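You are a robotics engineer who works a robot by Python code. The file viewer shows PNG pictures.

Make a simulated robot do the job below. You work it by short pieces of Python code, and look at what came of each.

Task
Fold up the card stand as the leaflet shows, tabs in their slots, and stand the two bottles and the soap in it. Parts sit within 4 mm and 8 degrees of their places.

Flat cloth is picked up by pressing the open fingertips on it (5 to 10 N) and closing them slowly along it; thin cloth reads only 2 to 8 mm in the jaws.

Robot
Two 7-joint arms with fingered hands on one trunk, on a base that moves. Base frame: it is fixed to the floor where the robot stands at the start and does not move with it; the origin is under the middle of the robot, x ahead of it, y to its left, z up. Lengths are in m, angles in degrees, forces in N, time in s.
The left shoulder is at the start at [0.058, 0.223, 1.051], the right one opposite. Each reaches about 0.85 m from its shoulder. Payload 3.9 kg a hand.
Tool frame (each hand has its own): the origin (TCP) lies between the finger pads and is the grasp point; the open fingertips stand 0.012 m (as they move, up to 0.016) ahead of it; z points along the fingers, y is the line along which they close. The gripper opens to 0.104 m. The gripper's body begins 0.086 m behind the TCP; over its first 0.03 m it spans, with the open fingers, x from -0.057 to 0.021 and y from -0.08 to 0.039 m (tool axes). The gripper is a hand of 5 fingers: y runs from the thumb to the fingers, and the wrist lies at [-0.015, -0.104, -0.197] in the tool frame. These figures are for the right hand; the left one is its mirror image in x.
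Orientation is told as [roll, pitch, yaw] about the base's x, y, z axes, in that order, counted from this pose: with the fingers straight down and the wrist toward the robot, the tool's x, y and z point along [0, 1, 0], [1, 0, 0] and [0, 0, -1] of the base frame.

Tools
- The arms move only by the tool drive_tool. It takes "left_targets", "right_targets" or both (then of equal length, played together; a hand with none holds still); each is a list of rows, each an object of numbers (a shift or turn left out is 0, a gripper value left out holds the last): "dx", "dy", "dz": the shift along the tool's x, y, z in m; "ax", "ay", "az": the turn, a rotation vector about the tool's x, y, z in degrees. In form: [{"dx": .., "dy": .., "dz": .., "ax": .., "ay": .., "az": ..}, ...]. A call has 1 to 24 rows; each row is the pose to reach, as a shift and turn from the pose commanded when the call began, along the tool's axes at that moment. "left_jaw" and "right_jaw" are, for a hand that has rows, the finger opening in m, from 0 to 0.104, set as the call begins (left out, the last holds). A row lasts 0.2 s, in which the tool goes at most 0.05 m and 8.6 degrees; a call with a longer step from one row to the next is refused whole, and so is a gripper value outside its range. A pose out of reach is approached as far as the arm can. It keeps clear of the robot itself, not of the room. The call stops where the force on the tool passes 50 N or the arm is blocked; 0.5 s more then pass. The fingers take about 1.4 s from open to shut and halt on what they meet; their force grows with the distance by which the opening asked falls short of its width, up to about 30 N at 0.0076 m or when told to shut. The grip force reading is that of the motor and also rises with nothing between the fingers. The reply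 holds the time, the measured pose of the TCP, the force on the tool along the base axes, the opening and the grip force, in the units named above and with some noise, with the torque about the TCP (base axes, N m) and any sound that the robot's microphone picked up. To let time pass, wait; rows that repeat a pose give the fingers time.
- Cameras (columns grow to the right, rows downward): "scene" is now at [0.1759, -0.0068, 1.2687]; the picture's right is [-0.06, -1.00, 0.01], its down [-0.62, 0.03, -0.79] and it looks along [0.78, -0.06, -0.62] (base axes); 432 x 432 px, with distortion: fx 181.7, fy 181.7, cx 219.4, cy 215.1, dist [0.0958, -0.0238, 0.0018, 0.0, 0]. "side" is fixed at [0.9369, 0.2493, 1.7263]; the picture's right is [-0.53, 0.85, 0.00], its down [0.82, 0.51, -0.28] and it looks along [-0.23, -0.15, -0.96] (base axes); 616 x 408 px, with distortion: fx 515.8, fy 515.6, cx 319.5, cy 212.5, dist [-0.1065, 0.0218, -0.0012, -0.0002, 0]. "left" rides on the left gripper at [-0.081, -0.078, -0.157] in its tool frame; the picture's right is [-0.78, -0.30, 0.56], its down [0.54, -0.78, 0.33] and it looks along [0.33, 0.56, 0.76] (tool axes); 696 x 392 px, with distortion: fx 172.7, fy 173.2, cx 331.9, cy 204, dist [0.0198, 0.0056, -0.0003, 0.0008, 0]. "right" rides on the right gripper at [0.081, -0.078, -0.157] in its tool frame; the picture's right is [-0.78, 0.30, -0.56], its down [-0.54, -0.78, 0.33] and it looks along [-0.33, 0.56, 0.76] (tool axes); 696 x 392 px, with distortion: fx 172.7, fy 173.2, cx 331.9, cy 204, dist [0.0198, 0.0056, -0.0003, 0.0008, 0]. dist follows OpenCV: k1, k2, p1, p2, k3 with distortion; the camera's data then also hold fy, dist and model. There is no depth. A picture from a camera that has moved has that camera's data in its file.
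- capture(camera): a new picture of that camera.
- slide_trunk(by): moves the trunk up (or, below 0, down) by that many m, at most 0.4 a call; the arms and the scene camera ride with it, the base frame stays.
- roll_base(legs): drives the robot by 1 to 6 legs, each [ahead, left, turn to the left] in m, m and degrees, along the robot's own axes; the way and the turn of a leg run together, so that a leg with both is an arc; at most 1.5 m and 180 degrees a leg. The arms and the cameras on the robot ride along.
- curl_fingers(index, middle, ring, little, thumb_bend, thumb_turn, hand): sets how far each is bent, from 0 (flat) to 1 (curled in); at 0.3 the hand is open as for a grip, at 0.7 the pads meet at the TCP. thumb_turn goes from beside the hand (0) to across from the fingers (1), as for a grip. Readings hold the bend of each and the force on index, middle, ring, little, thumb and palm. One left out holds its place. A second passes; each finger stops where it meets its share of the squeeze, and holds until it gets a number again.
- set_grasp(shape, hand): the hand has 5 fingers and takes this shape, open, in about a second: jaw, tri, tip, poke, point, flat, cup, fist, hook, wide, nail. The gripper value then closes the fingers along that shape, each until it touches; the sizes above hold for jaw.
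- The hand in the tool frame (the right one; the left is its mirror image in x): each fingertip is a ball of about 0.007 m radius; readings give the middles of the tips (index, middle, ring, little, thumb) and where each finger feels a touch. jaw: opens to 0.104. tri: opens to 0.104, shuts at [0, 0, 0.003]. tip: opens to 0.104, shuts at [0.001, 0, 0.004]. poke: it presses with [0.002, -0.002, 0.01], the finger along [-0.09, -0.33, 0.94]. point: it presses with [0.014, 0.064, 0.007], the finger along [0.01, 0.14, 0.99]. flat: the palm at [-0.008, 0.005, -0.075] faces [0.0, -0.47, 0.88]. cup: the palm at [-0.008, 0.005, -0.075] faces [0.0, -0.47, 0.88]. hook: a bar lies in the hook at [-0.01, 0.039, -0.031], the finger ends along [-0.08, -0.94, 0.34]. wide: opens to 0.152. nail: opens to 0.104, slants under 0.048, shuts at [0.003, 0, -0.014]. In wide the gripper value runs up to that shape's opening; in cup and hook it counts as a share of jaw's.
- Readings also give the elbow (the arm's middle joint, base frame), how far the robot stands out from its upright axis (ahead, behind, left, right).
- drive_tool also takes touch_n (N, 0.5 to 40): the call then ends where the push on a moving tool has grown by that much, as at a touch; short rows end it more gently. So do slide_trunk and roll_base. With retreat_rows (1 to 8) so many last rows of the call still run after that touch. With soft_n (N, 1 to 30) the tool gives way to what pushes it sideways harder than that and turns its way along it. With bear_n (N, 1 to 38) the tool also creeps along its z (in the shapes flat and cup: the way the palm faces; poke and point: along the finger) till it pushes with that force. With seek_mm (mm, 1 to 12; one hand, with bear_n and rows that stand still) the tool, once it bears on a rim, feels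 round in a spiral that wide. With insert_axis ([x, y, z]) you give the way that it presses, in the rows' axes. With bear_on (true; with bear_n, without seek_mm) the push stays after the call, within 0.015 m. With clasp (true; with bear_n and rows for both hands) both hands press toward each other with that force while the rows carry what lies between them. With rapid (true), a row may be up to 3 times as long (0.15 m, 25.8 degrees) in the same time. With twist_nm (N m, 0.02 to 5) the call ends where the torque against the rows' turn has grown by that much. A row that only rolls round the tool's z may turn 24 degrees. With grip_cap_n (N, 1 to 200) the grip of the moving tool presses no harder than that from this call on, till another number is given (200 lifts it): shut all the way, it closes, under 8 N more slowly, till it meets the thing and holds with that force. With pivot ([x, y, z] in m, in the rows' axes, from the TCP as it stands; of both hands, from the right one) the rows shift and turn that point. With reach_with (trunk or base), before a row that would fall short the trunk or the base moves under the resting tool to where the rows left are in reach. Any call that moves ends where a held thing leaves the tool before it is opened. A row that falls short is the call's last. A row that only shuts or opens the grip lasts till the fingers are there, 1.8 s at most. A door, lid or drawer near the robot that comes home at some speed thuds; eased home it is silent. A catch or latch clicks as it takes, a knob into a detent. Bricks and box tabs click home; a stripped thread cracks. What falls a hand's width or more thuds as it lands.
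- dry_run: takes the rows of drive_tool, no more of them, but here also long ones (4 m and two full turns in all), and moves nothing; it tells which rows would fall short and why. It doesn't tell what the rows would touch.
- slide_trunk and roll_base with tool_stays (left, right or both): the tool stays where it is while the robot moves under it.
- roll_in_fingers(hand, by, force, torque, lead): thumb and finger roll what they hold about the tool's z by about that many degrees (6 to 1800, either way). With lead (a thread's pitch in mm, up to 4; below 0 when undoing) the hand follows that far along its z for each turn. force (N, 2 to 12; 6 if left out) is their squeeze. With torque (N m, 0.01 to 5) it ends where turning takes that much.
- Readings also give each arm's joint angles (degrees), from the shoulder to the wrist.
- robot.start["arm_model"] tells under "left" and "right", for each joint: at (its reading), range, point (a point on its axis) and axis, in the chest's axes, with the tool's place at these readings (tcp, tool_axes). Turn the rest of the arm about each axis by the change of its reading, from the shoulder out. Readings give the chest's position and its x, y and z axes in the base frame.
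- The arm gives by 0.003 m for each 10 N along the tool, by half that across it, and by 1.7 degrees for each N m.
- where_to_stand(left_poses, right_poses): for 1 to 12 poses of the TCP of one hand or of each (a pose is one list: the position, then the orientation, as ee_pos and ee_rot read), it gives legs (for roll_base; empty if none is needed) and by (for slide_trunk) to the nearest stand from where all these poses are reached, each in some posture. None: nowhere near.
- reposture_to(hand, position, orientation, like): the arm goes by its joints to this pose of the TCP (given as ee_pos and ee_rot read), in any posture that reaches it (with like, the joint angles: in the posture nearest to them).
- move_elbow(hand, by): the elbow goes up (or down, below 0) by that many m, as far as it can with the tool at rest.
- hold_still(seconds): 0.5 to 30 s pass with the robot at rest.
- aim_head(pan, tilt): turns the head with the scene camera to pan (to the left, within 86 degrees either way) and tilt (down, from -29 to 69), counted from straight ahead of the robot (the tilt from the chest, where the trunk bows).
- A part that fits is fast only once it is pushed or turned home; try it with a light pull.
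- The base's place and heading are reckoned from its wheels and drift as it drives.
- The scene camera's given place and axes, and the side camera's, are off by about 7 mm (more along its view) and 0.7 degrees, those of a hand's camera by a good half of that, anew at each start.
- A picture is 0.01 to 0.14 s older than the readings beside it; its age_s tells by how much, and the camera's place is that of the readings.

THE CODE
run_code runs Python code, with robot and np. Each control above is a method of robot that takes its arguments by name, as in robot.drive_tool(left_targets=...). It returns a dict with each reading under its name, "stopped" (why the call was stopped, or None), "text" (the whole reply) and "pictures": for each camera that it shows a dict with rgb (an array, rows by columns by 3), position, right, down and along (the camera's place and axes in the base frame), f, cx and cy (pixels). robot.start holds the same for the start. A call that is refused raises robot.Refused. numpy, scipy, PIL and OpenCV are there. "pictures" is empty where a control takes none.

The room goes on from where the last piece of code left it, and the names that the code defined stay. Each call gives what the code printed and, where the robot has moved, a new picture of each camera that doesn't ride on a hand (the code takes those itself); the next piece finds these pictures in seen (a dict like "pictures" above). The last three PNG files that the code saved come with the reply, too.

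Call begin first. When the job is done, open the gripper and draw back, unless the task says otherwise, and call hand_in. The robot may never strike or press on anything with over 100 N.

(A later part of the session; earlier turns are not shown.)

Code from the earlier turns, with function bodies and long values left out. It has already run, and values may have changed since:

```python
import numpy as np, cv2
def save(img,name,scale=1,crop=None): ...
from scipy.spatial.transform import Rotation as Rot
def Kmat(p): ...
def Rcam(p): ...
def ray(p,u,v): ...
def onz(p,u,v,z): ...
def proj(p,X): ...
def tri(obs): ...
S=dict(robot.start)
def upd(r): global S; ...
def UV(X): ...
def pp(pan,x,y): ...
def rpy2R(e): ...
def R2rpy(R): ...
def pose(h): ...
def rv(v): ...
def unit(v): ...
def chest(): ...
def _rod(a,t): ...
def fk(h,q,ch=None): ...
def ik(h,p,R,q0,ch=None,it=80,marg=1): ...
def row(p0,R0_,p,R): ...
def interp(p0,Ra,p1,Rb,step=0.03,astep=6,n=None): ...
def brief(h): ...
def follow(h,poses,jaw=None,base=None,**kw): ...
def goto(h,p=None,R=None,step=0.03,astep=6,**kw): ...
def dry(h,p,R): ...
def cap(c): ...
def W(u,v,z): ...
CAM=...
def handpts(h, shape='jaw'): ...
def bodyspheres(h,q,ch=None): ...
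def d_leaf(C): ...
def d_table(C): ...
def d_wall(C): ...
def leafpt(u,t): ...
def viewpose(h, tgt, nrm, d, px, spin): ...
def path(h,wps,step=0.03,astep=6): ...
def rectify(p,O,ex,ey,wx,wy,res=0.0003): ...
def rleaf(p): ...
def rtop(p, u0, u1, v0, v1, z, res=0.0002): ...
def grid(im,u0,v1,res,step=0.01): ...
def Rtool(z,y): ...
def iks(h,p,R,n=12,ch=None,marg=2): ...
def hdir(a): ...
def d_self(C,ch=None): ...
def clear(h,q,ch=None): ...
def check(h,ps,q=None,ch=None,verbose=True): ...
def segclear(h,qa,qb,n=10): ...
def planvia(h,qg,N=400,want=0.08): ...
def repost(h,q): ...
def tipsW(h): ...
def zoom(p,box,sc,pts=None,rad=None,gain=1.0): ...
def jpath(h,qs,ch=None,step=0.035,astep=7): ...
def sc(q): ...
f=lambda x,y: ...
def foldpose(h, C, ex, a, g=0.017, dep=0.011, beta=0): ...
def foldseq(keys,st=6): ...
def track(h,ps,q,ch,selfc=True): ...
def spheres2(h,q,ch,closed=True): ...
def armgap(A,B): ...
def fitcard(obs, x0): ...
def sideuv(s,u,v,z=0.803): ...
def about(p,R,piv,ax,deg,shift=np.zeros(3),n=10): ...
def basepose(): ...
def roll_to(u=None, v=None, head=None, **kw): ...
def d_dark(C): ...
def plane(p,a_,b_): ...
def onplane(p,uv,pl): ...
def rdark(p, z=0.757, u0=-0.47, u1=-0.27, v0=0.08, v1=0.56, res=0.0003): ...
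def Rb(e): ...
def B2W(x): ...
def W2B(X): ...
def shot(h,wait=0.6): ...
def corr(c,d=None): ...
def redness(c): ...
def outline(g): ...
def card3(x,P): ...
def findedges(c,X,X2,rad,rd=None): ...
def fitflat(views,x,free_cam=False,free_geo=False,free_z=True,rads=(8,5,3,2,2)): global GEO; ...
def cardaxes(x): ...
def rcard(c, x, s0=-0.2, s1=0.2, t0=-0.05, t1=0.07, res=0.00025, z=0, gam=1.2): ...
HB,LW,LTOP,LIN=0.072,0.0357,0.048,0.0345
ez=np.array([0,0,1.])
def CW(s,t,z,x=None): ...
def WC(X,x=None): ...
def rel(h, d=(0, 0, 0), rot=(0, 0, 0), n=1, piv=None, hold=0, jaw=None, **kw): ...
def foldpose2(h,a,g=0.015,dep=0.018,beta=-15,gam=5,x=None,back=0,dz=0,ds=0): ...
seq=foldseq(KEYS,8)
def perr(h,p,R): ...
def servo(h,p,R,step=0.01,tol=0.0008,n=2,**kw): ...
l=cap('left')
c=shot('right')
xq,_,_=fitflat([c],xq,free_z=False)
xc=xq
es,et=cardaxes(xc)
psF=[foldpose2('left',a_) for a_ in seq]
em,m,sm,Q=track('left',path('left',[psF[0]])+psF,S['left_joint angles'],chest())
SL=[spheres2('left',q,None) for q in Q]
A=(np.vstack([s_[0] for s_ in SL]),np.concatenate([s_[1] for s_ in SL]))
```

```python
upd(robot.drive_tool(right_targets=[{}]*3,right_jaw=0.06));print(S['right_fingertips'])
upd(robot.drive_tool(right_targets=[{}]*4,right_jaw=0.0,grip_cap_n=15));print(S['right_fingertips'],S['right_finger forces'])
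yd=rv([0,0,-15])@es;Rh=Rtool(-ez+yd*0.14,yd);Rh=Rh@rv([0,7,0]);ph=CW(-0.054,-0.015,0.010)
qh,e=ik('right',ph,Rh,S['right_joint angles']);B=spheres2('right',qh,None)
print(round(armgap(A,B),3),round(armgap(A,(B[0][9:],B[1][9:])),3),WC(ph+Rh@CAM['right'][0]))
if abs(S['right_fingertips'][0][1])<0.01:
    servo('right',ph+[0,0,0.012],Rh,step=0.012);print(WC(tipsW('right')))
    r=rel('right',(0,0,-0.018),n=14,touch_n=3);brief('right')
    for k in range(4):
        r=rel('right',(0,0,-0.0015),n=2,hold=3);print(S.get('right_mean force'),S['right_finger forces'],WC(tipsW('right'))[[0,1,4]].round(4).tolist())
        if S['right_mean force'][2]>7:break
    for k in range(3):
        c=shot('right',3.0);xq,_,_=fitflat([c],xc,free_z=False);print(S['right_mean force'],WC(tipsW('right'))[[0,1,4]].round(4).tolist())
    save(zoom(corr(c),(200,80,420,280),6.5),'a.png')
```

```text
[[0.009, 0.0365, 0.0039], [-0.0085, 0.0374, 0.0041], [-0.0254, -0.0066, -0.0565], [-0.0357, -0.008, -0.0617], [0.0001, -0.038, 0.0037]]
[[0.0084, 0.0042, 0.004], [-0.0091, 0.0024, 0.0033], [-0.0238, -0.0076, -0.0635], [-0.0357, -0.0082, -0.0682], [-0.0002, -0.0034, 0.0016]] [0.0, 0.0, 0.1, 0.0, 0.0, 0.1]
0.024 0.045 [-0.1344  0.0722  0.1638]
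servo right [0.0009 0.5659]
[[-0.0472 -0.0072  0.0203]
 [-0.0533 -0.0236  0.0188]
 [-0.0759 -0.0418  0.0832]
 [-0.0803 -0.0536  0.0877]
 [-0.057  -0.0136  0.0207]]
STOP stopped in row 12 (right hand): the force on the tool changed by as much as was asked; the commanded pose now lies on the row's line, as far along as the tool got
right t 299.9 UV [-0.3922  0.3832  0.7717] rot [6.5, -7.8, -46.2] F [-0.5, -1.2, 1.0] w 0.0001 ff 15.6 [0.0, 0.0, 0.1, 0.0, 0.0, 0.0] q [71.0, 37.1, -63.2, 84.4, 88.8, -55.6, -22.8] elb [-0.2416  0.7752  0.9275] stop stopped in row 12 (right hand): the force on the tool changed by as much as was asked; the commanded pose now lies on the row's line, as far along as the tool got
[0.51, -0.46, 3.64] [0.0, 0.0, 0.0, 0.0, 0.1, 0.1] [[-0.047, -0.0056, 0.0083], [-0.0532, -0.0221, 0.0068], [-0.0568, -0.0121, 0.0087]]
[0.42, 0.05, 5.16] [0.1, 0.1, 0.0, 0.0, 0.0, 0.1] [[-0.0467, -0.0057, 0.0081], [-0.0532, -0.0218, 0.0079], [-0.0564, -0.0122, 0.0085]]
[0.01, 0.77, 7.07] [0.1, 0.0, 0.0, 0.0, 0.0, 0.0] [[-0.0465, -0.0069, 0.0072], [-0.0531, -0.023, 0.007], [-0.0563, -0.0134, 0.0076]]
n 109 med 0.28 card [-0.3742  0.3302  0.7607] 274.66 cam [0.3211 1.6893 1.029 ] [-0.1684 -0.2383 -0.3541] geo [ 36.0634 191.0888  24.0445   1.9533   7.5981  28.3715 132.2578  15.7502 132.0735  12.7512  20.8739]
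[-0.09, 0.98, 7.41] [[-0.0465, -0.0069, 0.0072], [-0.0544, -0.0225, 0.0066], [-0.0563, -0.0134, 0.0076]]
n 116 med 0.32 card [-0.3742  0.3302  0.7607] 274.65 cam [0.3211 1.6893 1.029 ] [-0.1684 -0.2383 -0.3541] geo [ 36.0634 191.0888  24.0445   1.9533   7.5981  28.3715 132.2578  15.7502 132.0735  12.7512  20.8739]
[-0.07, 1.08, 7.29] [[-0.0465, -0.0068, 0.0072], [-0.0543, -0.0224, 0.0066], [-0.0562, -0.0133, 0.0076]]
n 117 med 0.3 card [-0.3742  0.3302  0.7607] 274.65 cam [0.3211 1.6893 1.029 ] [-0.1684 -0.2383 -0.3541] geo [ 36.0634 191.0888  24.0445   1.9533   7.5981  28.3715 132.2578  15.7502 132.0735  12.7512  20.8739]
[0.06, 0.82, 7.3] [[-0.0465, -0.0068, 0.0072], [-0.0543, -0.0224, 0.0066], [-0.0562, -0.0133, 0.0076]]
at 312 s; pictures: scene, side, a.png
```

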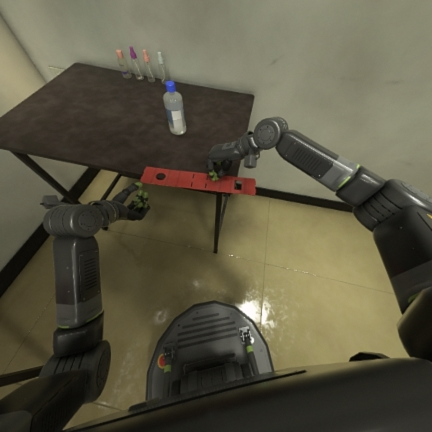

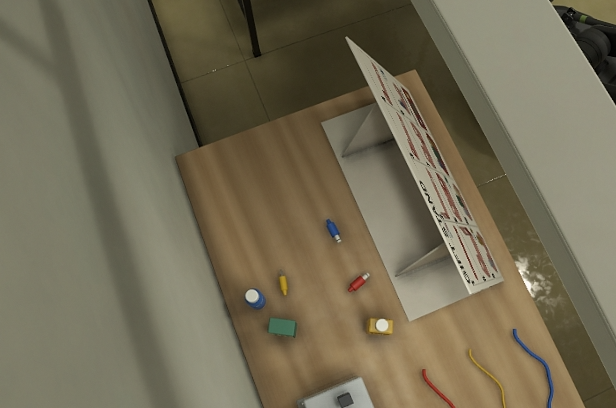

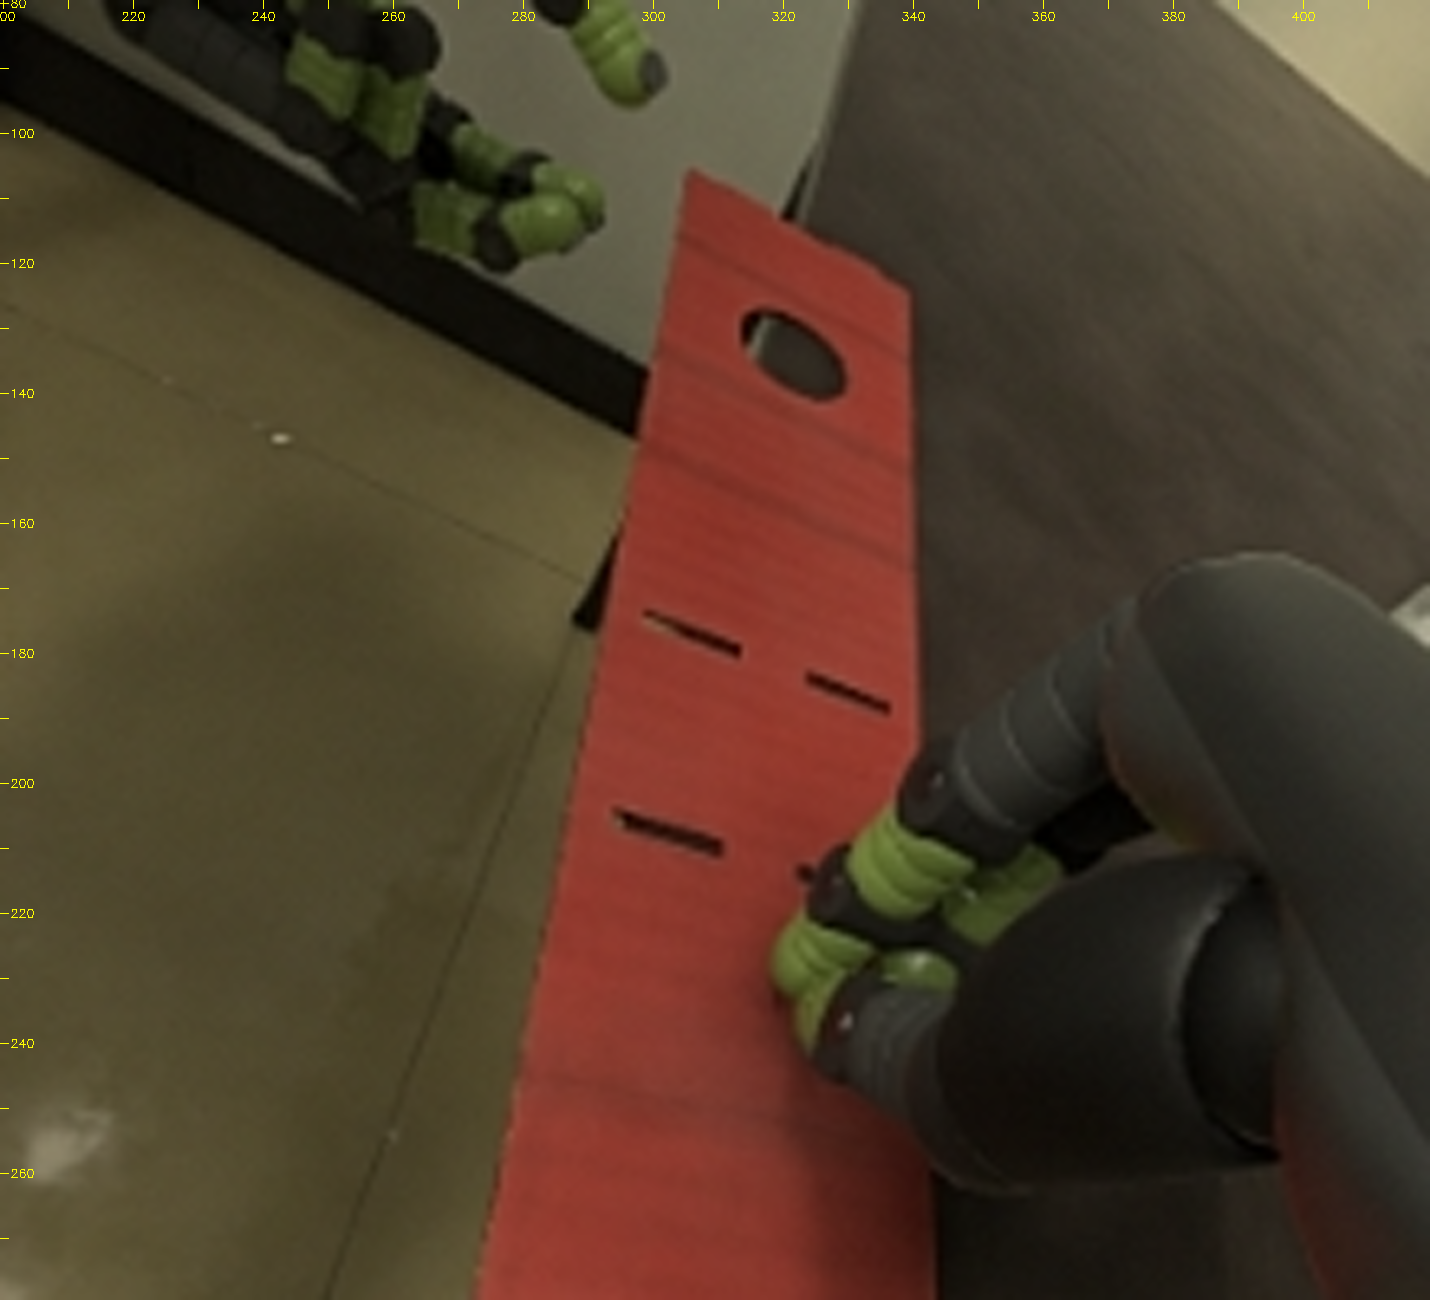

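```python
r=rel('right',(0,0,-0.0012),n=2,hold=3);print(S.get('right_mean force'))
c=shot('right',1.0);xq,_,_=fitflat([c],xq,free_z=False);xc=xq;es,et=cardaxes(xc)
FP=dict(g=0.015,dep=0.019)
r=servo('left',*foldpose2('left',(0,0,0),**FP),step=0.008);brief('left')
upd(robot.drive_tool(left_targets=[{}]*2,left_jaw=0.012,grip_cap_n=15))
upd(robot.drive_tool(left_targets=[{}]*4,left_jaw=0.0,grip_cap_n=15));brief('left');print(S['left_fingertips'],WC(tipsW('left'))[[0,1,4]],S['right_wrist_force'],S['right_finger_force'])
def wire(a,sg=1,x=None):
    ph=np.radians(np.cumsum(a));pts=[(HB,-0.001)]
    for L_,v in zip((LW,LTOP,LIN),ph):pts.append((pts[-1][0]+L_*np.cos(v),pts[-1][1]+L_*np.sin(v)))
    segs=[]
    for i,(s_,z_) in enumerate(pts):
        segs.append((CW(sg*s_,-.036,z_,x),CW(sg*s_,.036,z_,x)))
        if i:
            for t_ in(-.036,.036):segs.append((CW(sg*pts[i-1][0],t_,pts[i-1][1],x),CW(sg*s_,t_,z_,x)))
    for t_ in(-1,1):segs.append((CW(sg*.024,t_*.0075,0,x),CW(sg*.024,t_*.0285,0,x)))
    return segs
def overlay(c,box,sc,segs,pts=None,gain=1.15):
    c=corr(c);im=zoom(c,box,sc,pts,None,gain)
    for A_,B_ in segs:
        uv=proj(c,np.linspace(A_,B_,9));uv=((uv-box[:2]+.5)*sc).astype(int)
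        for p_ in uv:
            if np.abs(p_).max()<5000:cv2.circle(im,tuple(int(v) for v in p_),1,(0,255,255),-1)
    return im
c=shot('right');save(overlay(c,np.array((220,60,400,240)),7,wire((0,0,0)),tipsW('left')[[0,1,4]]),'a.png')
```

```text
[-0.14, 1.49, 8.72]
n 111 med 0.27 card [-0.3743  0.3301  0.7607] 274.65 cam [0.3211 1.6893 1.029 ] [-0.1684 -0.2383 -0.3541] geo [ 36.0634 191.0888  24.0445   1.9533   7.5981  28.3715 132.2578  15.7502 132.0735  12.7512  20.8739]
servo left [0.0014 0.6012]
left t 318.2 UV [-0.341   0.1622  0.7598] rot [-0.1, 84.6, 44.4] F [0.3, 0.0, 0.9] w 0.0246 ff 0.1 [0.0, 0.1, 0.1, 0.0, 0.0, 0.1] q [25.5, 2.7, -4.0, 106.1, 22.6, -77.6, 158.8] elb [0.1043 0.2125 0.739 ] stop None
left t 320.9 UV [-0.3412  0.1617  0.7598] rot [-0.5, 84.7, 44.2] F [0.1, -0.1, 0.4] w 0.0 ff 15.2 [7.4, 5.7, 0.0, 0.0, 13.0, 0.1] q [25.5, 2.7, -3.9, 106.2, 22.6, -77.5, 158.8] elb [0.1043 0.2125 0.739 ] stop None
[[-0.0086, 0.0052, 0.004], [0.0086, 0.006, 0.0029], [0.0251, -0.0076, -0.0627], [0.0359, -0.0068, -0.0669], [0.0005, -0.0053, 0.0023]] [[ 0.178   0.0139 -0.0064]
 [ 0.1616  0.0192 -0.0071]
 [ 0.1694  0.0168  0.0042]] [-0.6, 2.6, 7.8] 15.0
at 321 s; pictures: scene, side, a.png
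```

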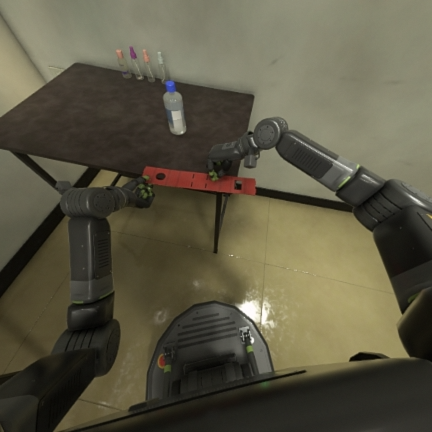

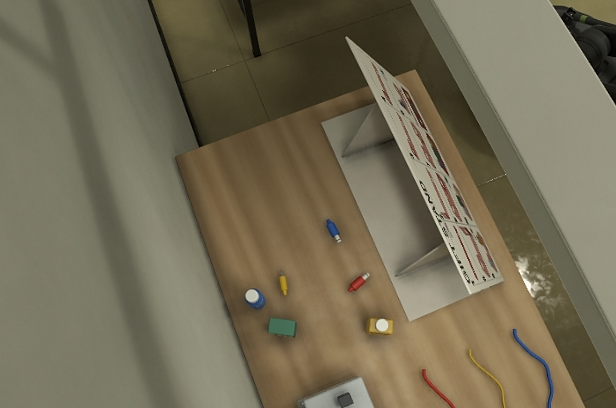

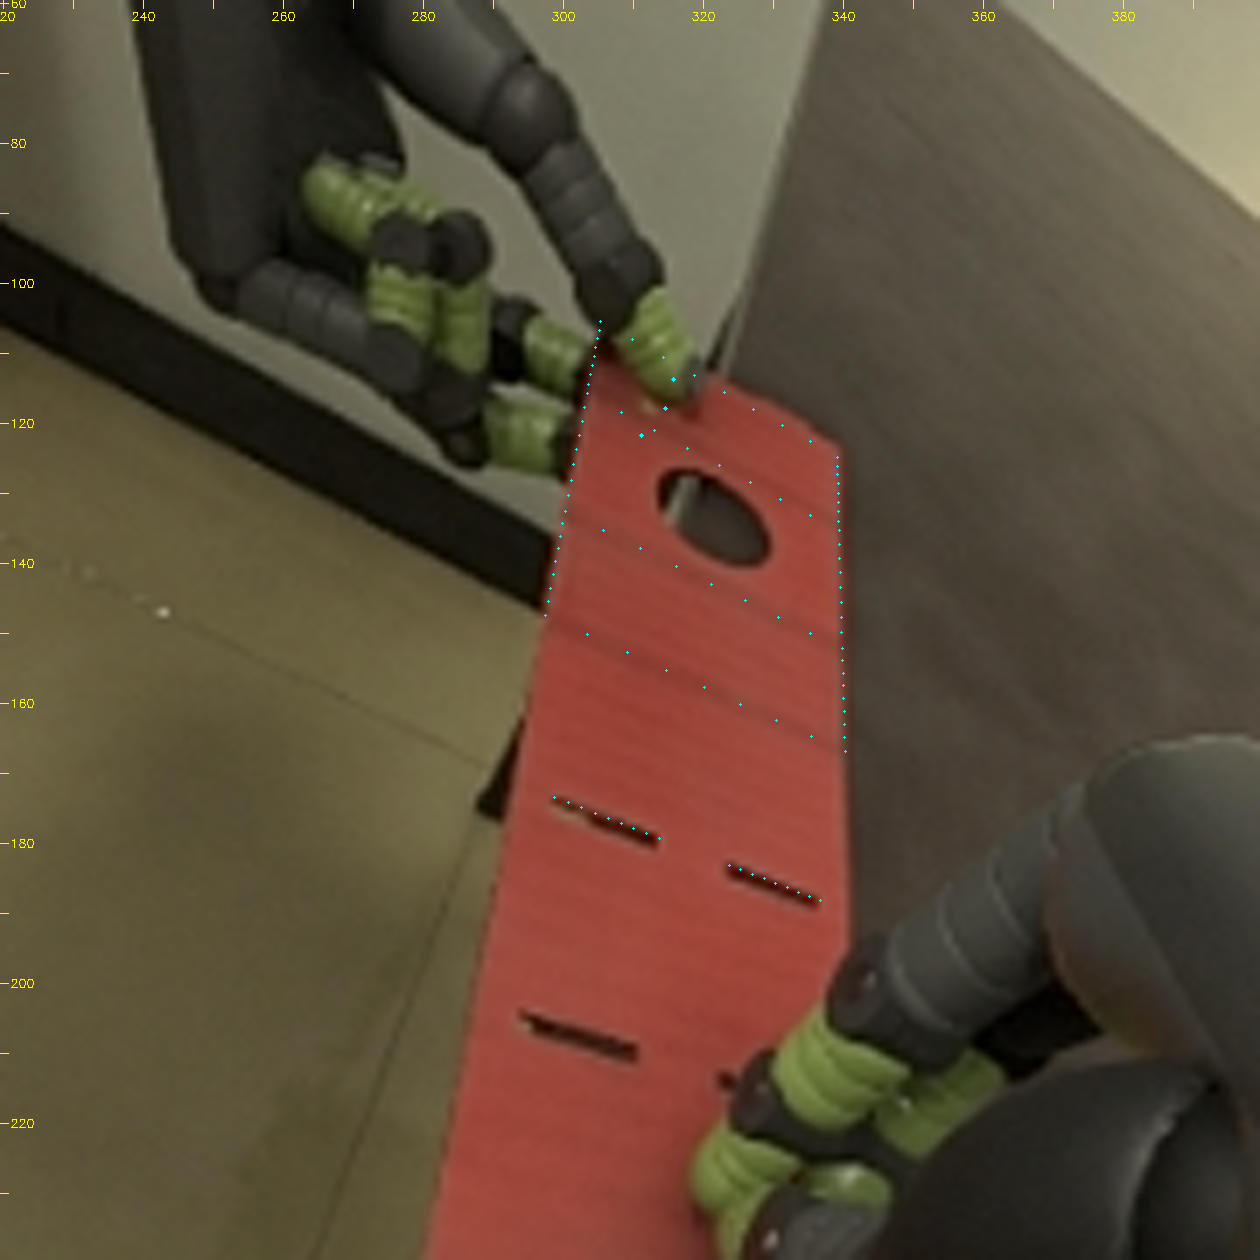

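```python
def panelT(h,a,x=None,dz=0,ds=0):
    x=xc if x is None else x;e_s,e_t=cardaxes(x);sg=1 if h=='left' else -1
    e1=sg*e_s;ph=np.radians(np.cumsum(a));d=[np.cos(v)*e1+np.sin(v)*ez for v in ph]
    o=CW(0,0,-0.001,x)+HB*e1+LW*d[0]+LTOP*d[1]+dz*ez+ds*e1
    return o,np.array([d[2],-e_t,np.cross(d[2],-e_t)]).T
def setgrip(h,a):
    global GR
    o,Rp_=panelT(h,a);p,R=pose(h);GR=(Rp_.T@(p-o),Rp_.T@R);print('grip',GR[0])
def handat(h,a,**kw):
    o,Rp_=panelT(h,a,**kw);return o+Rp_@GR[0],Rp_@GR[1]
def status(h):
    o='right' if h=='left' else 'left'
    brief(h);print(' tips',np.array(S[h+'_fingertips'])[[0,1,4]].tolist(),'meanF',WC(xc[:3]+np.array(S.get(h+'_mean force'))).round(1),'holder',WC(xc[:3]+np.array(S.get(o+'_mean force'))).round(1),[l for l in S['text'].split('\n') if 'sound' in l or 'heard' in l])
def foldto(h,a0,a1,st=5,**kw):
    sq=foldseq([a0,a1],st);ps=[handat(h,a_) for a_ in sq[1:]]
    r=follow(h,ps,base=handat(h,a0),**kw)
    print([l for l in r['text'].split('\n') if not l.startswith(('left','right','clock','trunk','robot x','stands','chest','head'))])
    return r
setgrip('left',(0,0,0))
r=foldto('left',(0,0,0),(45,18,12),4)
c=shot('right');status('left');print(perr('left',*handat('left',(45,18,12))))
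save(overlay(c,np.array((240,40,420,240)),6.5,wire((45,18,12))),'a.png')
```

```text
grip [ 0.0149 -0.0195 -0.0001]
[]
left t 326.4 UV [-0.3439  0.2093  0.8438] rot [-74.8, 13.3, -26.0] F [-0.7, 0.6, -1.3] w 0.0 ff 14.9 [7.8, 5.4, 0.1, 0.0, 13.6, 0.0] q [36.9, 6.8, -45.4, 108.0, -40.0, -91.8, 150.0] elb [0.0587 0.1857 0.7669] stop None
 tips [[-0.0086, 0.0052, 0.004], [0.009, 0.0051, 0.0042], [-0.0002, -0.0063, 0.0028]] meanF [-0.3 -0.4 -0.4] holder [0.1 0.9 8.7] []
(np.float64(0.0019994754240595307), np.float64(0.5659512370113978))
at 326 s; pictures: scene, side, a.png
```

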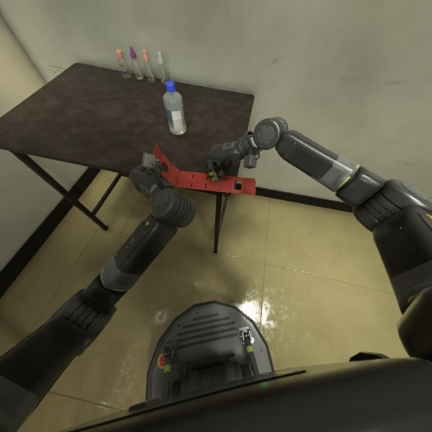

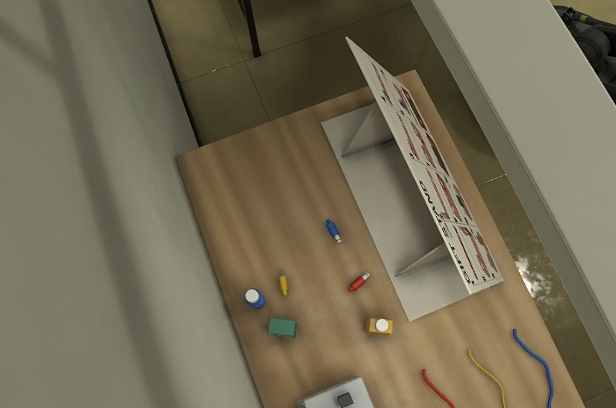

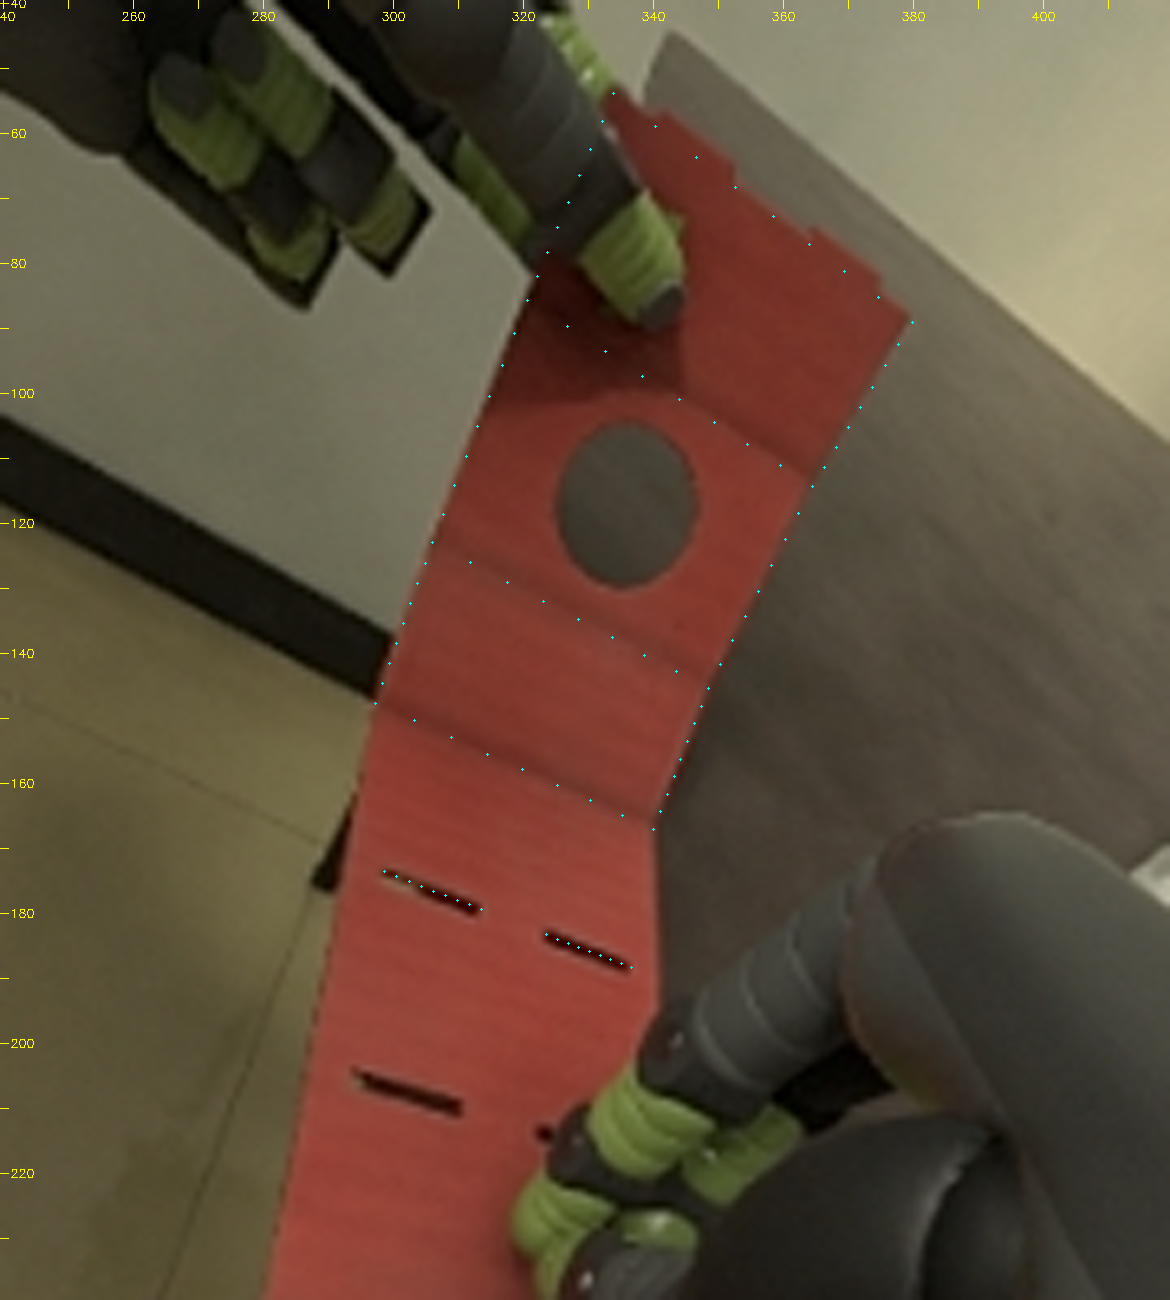

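```python
K2=[(45,18,12),(86,42,28),(90,78,60),(90,80,96),(90,90,90)]
ps=[handat('left',a_) for a_ in foldseq(K2,8)[1:]]
em,m,sm,Q=track('left',ps,S['left_joint angles'],chest());print(em,m,sm,Q[-1].round())
SL=[spheres2('left',q,None) for q in Q];B=spheres2('right',S['right_joint angles'],None);print([round(armgap(s_,B),3) for s_ in SL])
if em<0.003:
    r=foldto('left',K2[0],K2[1],4)
    c=shot('right');status('left');print(perr('left',*handat('left',K2[1])))
    save(overlay(c,np.array((220,40,440,240)),6.5,wire(K2[1])),'a.png')
```

```text
0.0001595460529120032 19.898273502442123 0.08432370718721793 [  73.   33. -110.   90. -102.  -44.   68.]
[np.float64(0.112), np.float64(0.105), np.float64(0.094), np.float64(0.073), np.float64(0.056), np.float64(0.045), np.float64(0.042), np.float64(0.048), np.float64(0.058), np.float64(0.05), np.float64(0.044), np.float64(0.04), np.float64(0.036), np.float64(0.031), np.float64(0.027), np.float64(0.024), np.float64(0.021), np.float64(0.021), np.float64(0.021), np.float64(0.023), np.float64(0.026), np.float64(0.028), np.float64(0.03), np.float64(0.033), np.float64(0.034), np.float64(0.034), np.float64(0.036)]
[]
left t 331.4 UV [-0.3492  0.3     0.8385] rot [-87.9, -66.7, -17.8] F [-1.5, -2.6, 0.7] w 0.0 ff 15.2 [8.1, 5.3, 0.0, 0.1, 13.3, 0.0] q [48.5, 8.9, -81.8, 82.0, -82.5, -93.4, 125.2] elb [0.0186 0.164  0.8002] stop None
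 tips [[-0.0086, 0.0052, 0.004], [0.009, 0.0051, 0.0042], [-0.0002, -0.0063, 0.0028]] meanF [-0.1 -1.3  0.4] holder [0.3 1.1 8.8] []
(np.float64(0.0032370767808514583), np.float64(0.22646374026326427))
at 331 s; pictures: scene, side, a.png
```

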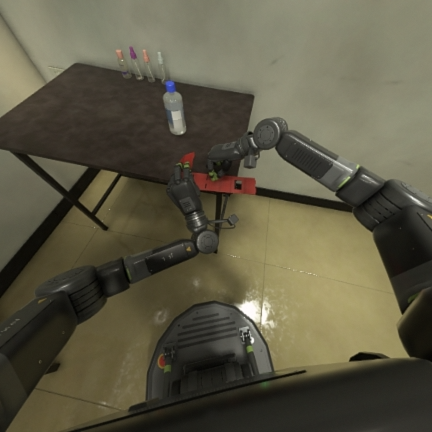

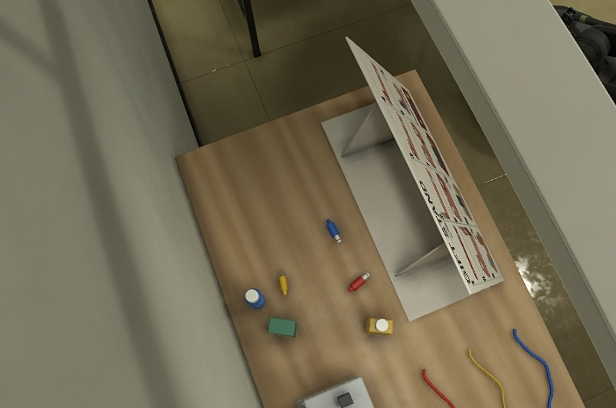

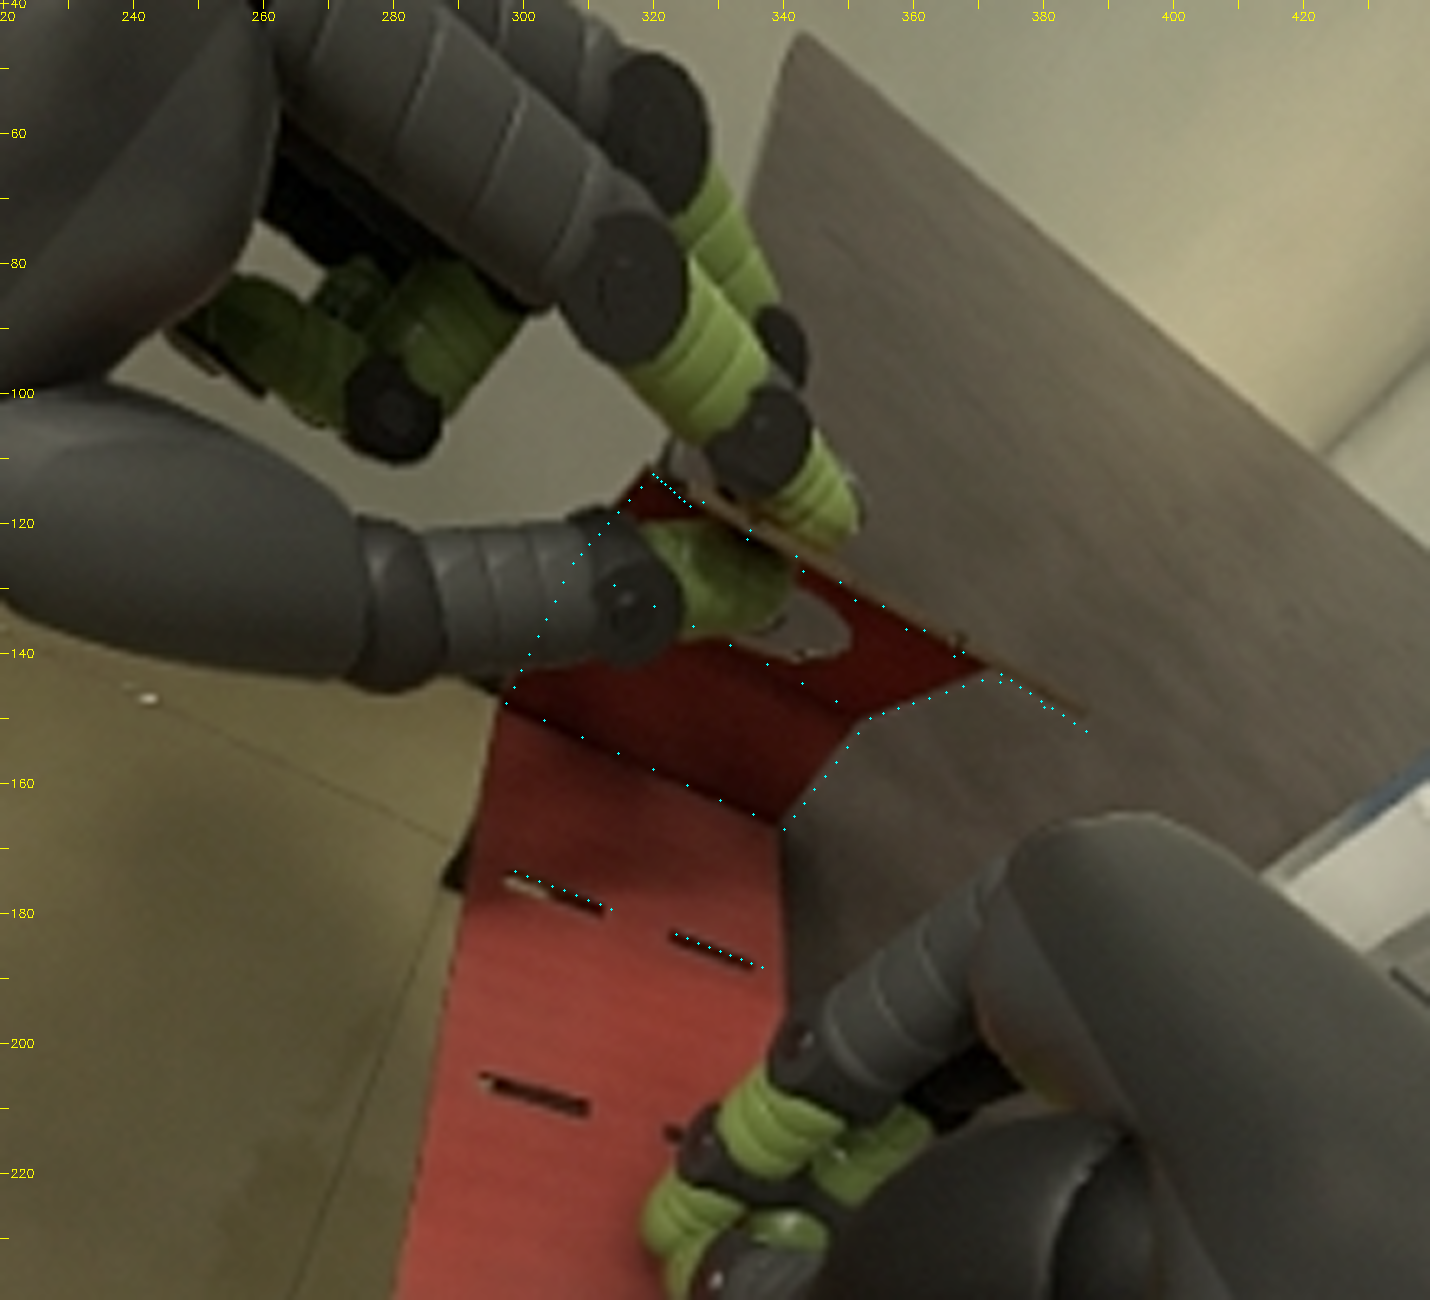

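```python
def foldto(h,a0,a1,st=5,off0={},off1={},**kw):
    sq=foldseq([a0,a1],st);n=len(sq)-1
    p,R=pose(h);pa,Ra=handat(h,a0,**off0);ep=p-pa;er=Rot.from_matrix(R@Ra.T).as_rotvec();ps=[]
    for k in range(1,n+1):
        w=1-k/n;off={key:off0.get(key,0)*w+off1.get(key,0)*(1-w) for key in('dz','ds')}
        pk,Rk=handat(h,sq[k],**off);ps.append((pk+ep*w,Rot.from_rotvec(er*w).as_matrix()@Rk))
    r=follow(h,ps,base=(p,R),**kw)
    print([l for l in r['text'].split('\n') if not l.startswith(('left','right','clock','trunk','robot x','stands','chest','head'))])
    return r
def errc(h,a,**kw): return (WC(pose(h)[0])-WC(handat(h,a,**kw)[0])).round(4),round(perr(h,*handat(h,a,**kw))[1],2)
print(errc('left',K2[1]))
r=foldto('left',K2[1],K2[2],4)
c=shot('right');status('left');print(errc('left',K2[2]))
save(overlay(c,np.array((240,80,400,240)),8,wire(K2[2])),'a.png')
```

```text
(array([ 0.0007,  0.0031, -0.0005]), np.float64(0.23))
[]
left t 336.1 UV [-0.3562  0.3171  0.7961] rot [108.7, -40.4, 142.0] F [-0.2, 0.0, -0.1] w 0.0 ff 14.3 [8.8, 5.7, 0.0, 0.0, 14.4, 0.0] q [61.3, 22.8, -102.6, 78.6, -101.9, -70.8, 93.7] elb [0.0105 0.081  0.8572] stop None
 tips [[-0.0101, 0.005, 0.0044], [0.0104, 0.0049, 0.0045], [-0.0002, -0.0063, 0.0028]] meanF [-0.1 -0.  -0.2] holder [ 1.1 -0.9  8.2] []
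(array([-0.0008, -0.0025,  0.0019]), np.float64(0.38))
at 336 s; pictures: scene, side, a.png
```

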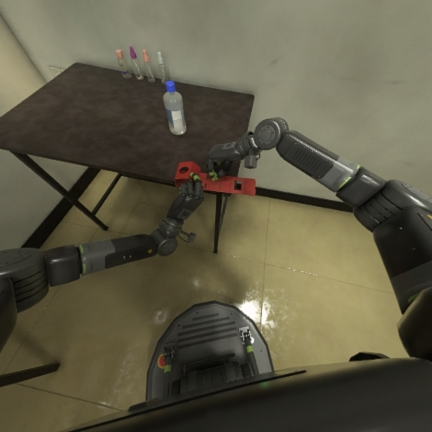

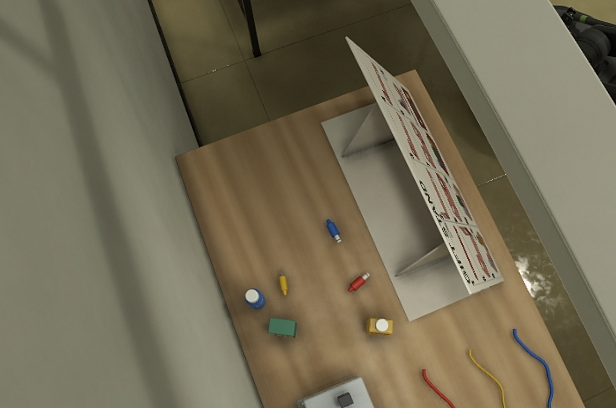

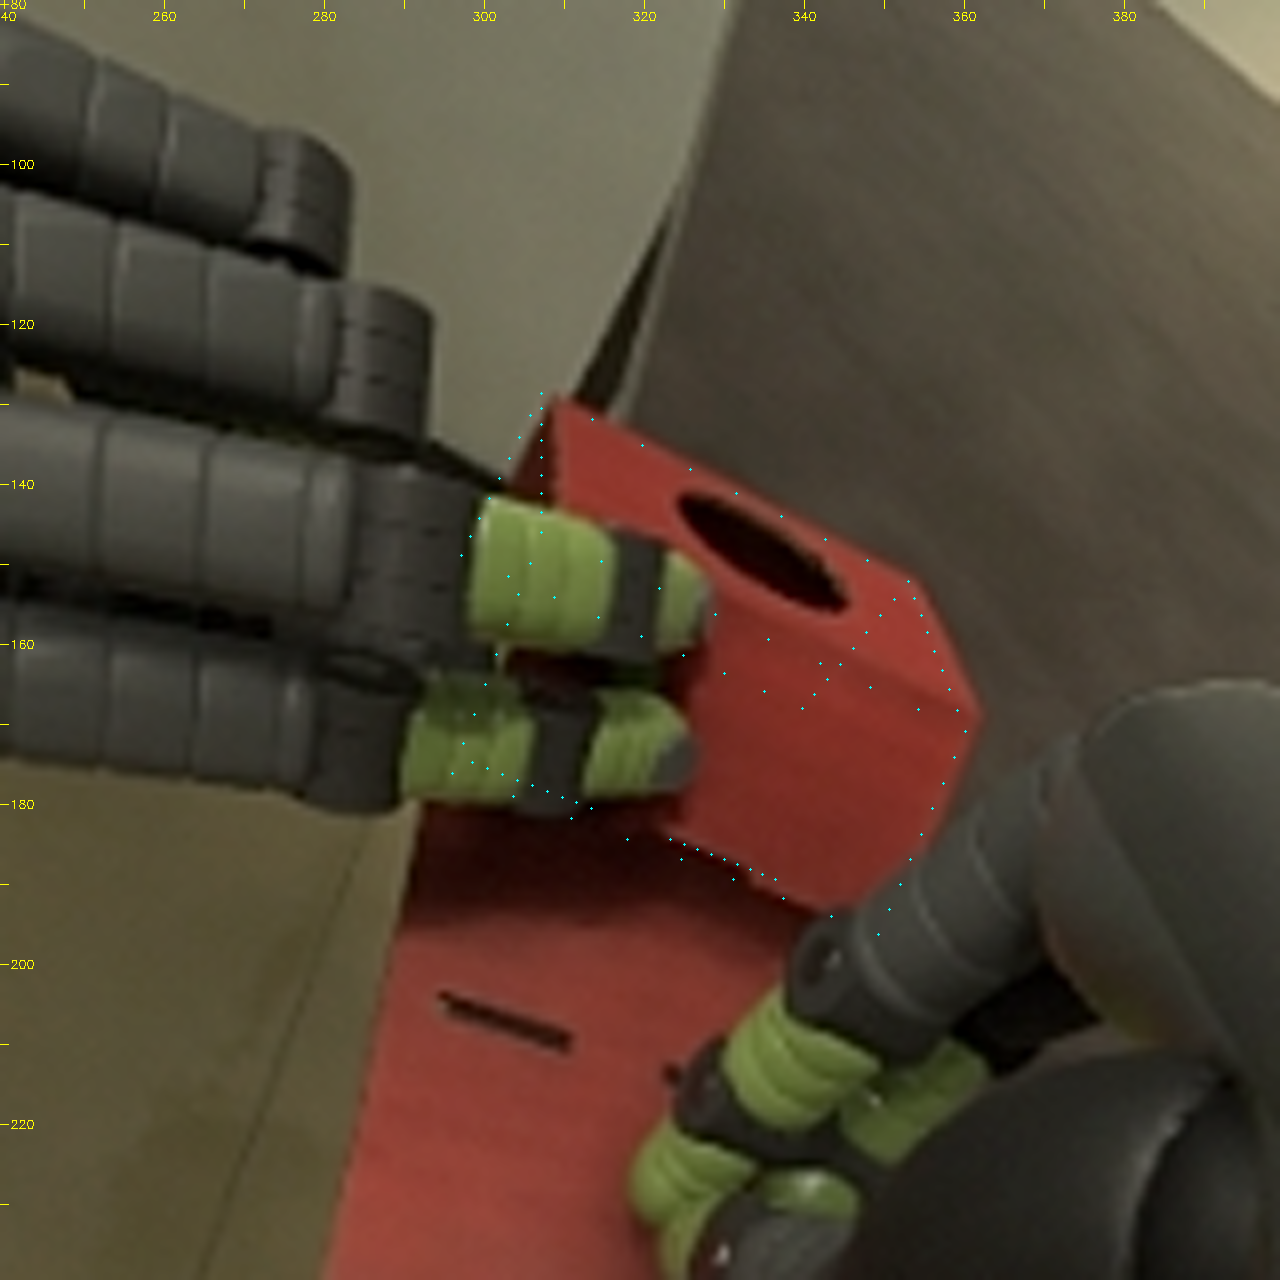

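```python
r=foldto('left',K2[2],K2[3],3.5)
c=shot('right');status('left');print(errc('left',K2[3]));print(WC(tipsW('left'))[[0,1,4]])
save(overlay(c,np.array((270,110,380,220)),12,wire(K2[3]),gain=1.5),'a.png')
e5=cap('scene');save(zoom(e5,(150,140,250,220),12,None,None,1.3),'b.png')
```

```text
[]
left t 339.2 UV [-0.3519  0.3089  0.7883] rot [104.7, -2.4, 143.9] F [-0.5, -0.2, -0.6] w 0.0 ff 14.5 [8.5, 5.5, 0.1, 0.0, 13.8, 0.0] q [72.7, 33.1, -109.1, 90.4, -101.9, -45.9, 69.9] elb [0.0224 0.0247 0.9167] stop None
 tips [[-0.0088, 0.0052, 0.0048], [0.0095, 0.0041, 0.0036], [0.0002, -0.0065, 0.0022]] meanF [-0.1 -1.2 -0.1] holder [ 1.  -0.2  8.5] []
(array([-0.0009,  0.0012, -0.0006]), np.float64(0.23))
[[0.0169 0.0143 0.0206]
 [0.0192 0.0199 0.0379]
 [0.0293 0.018  0.0281]]
at 339 s; pictures: scene, side, a.png, b.png
```

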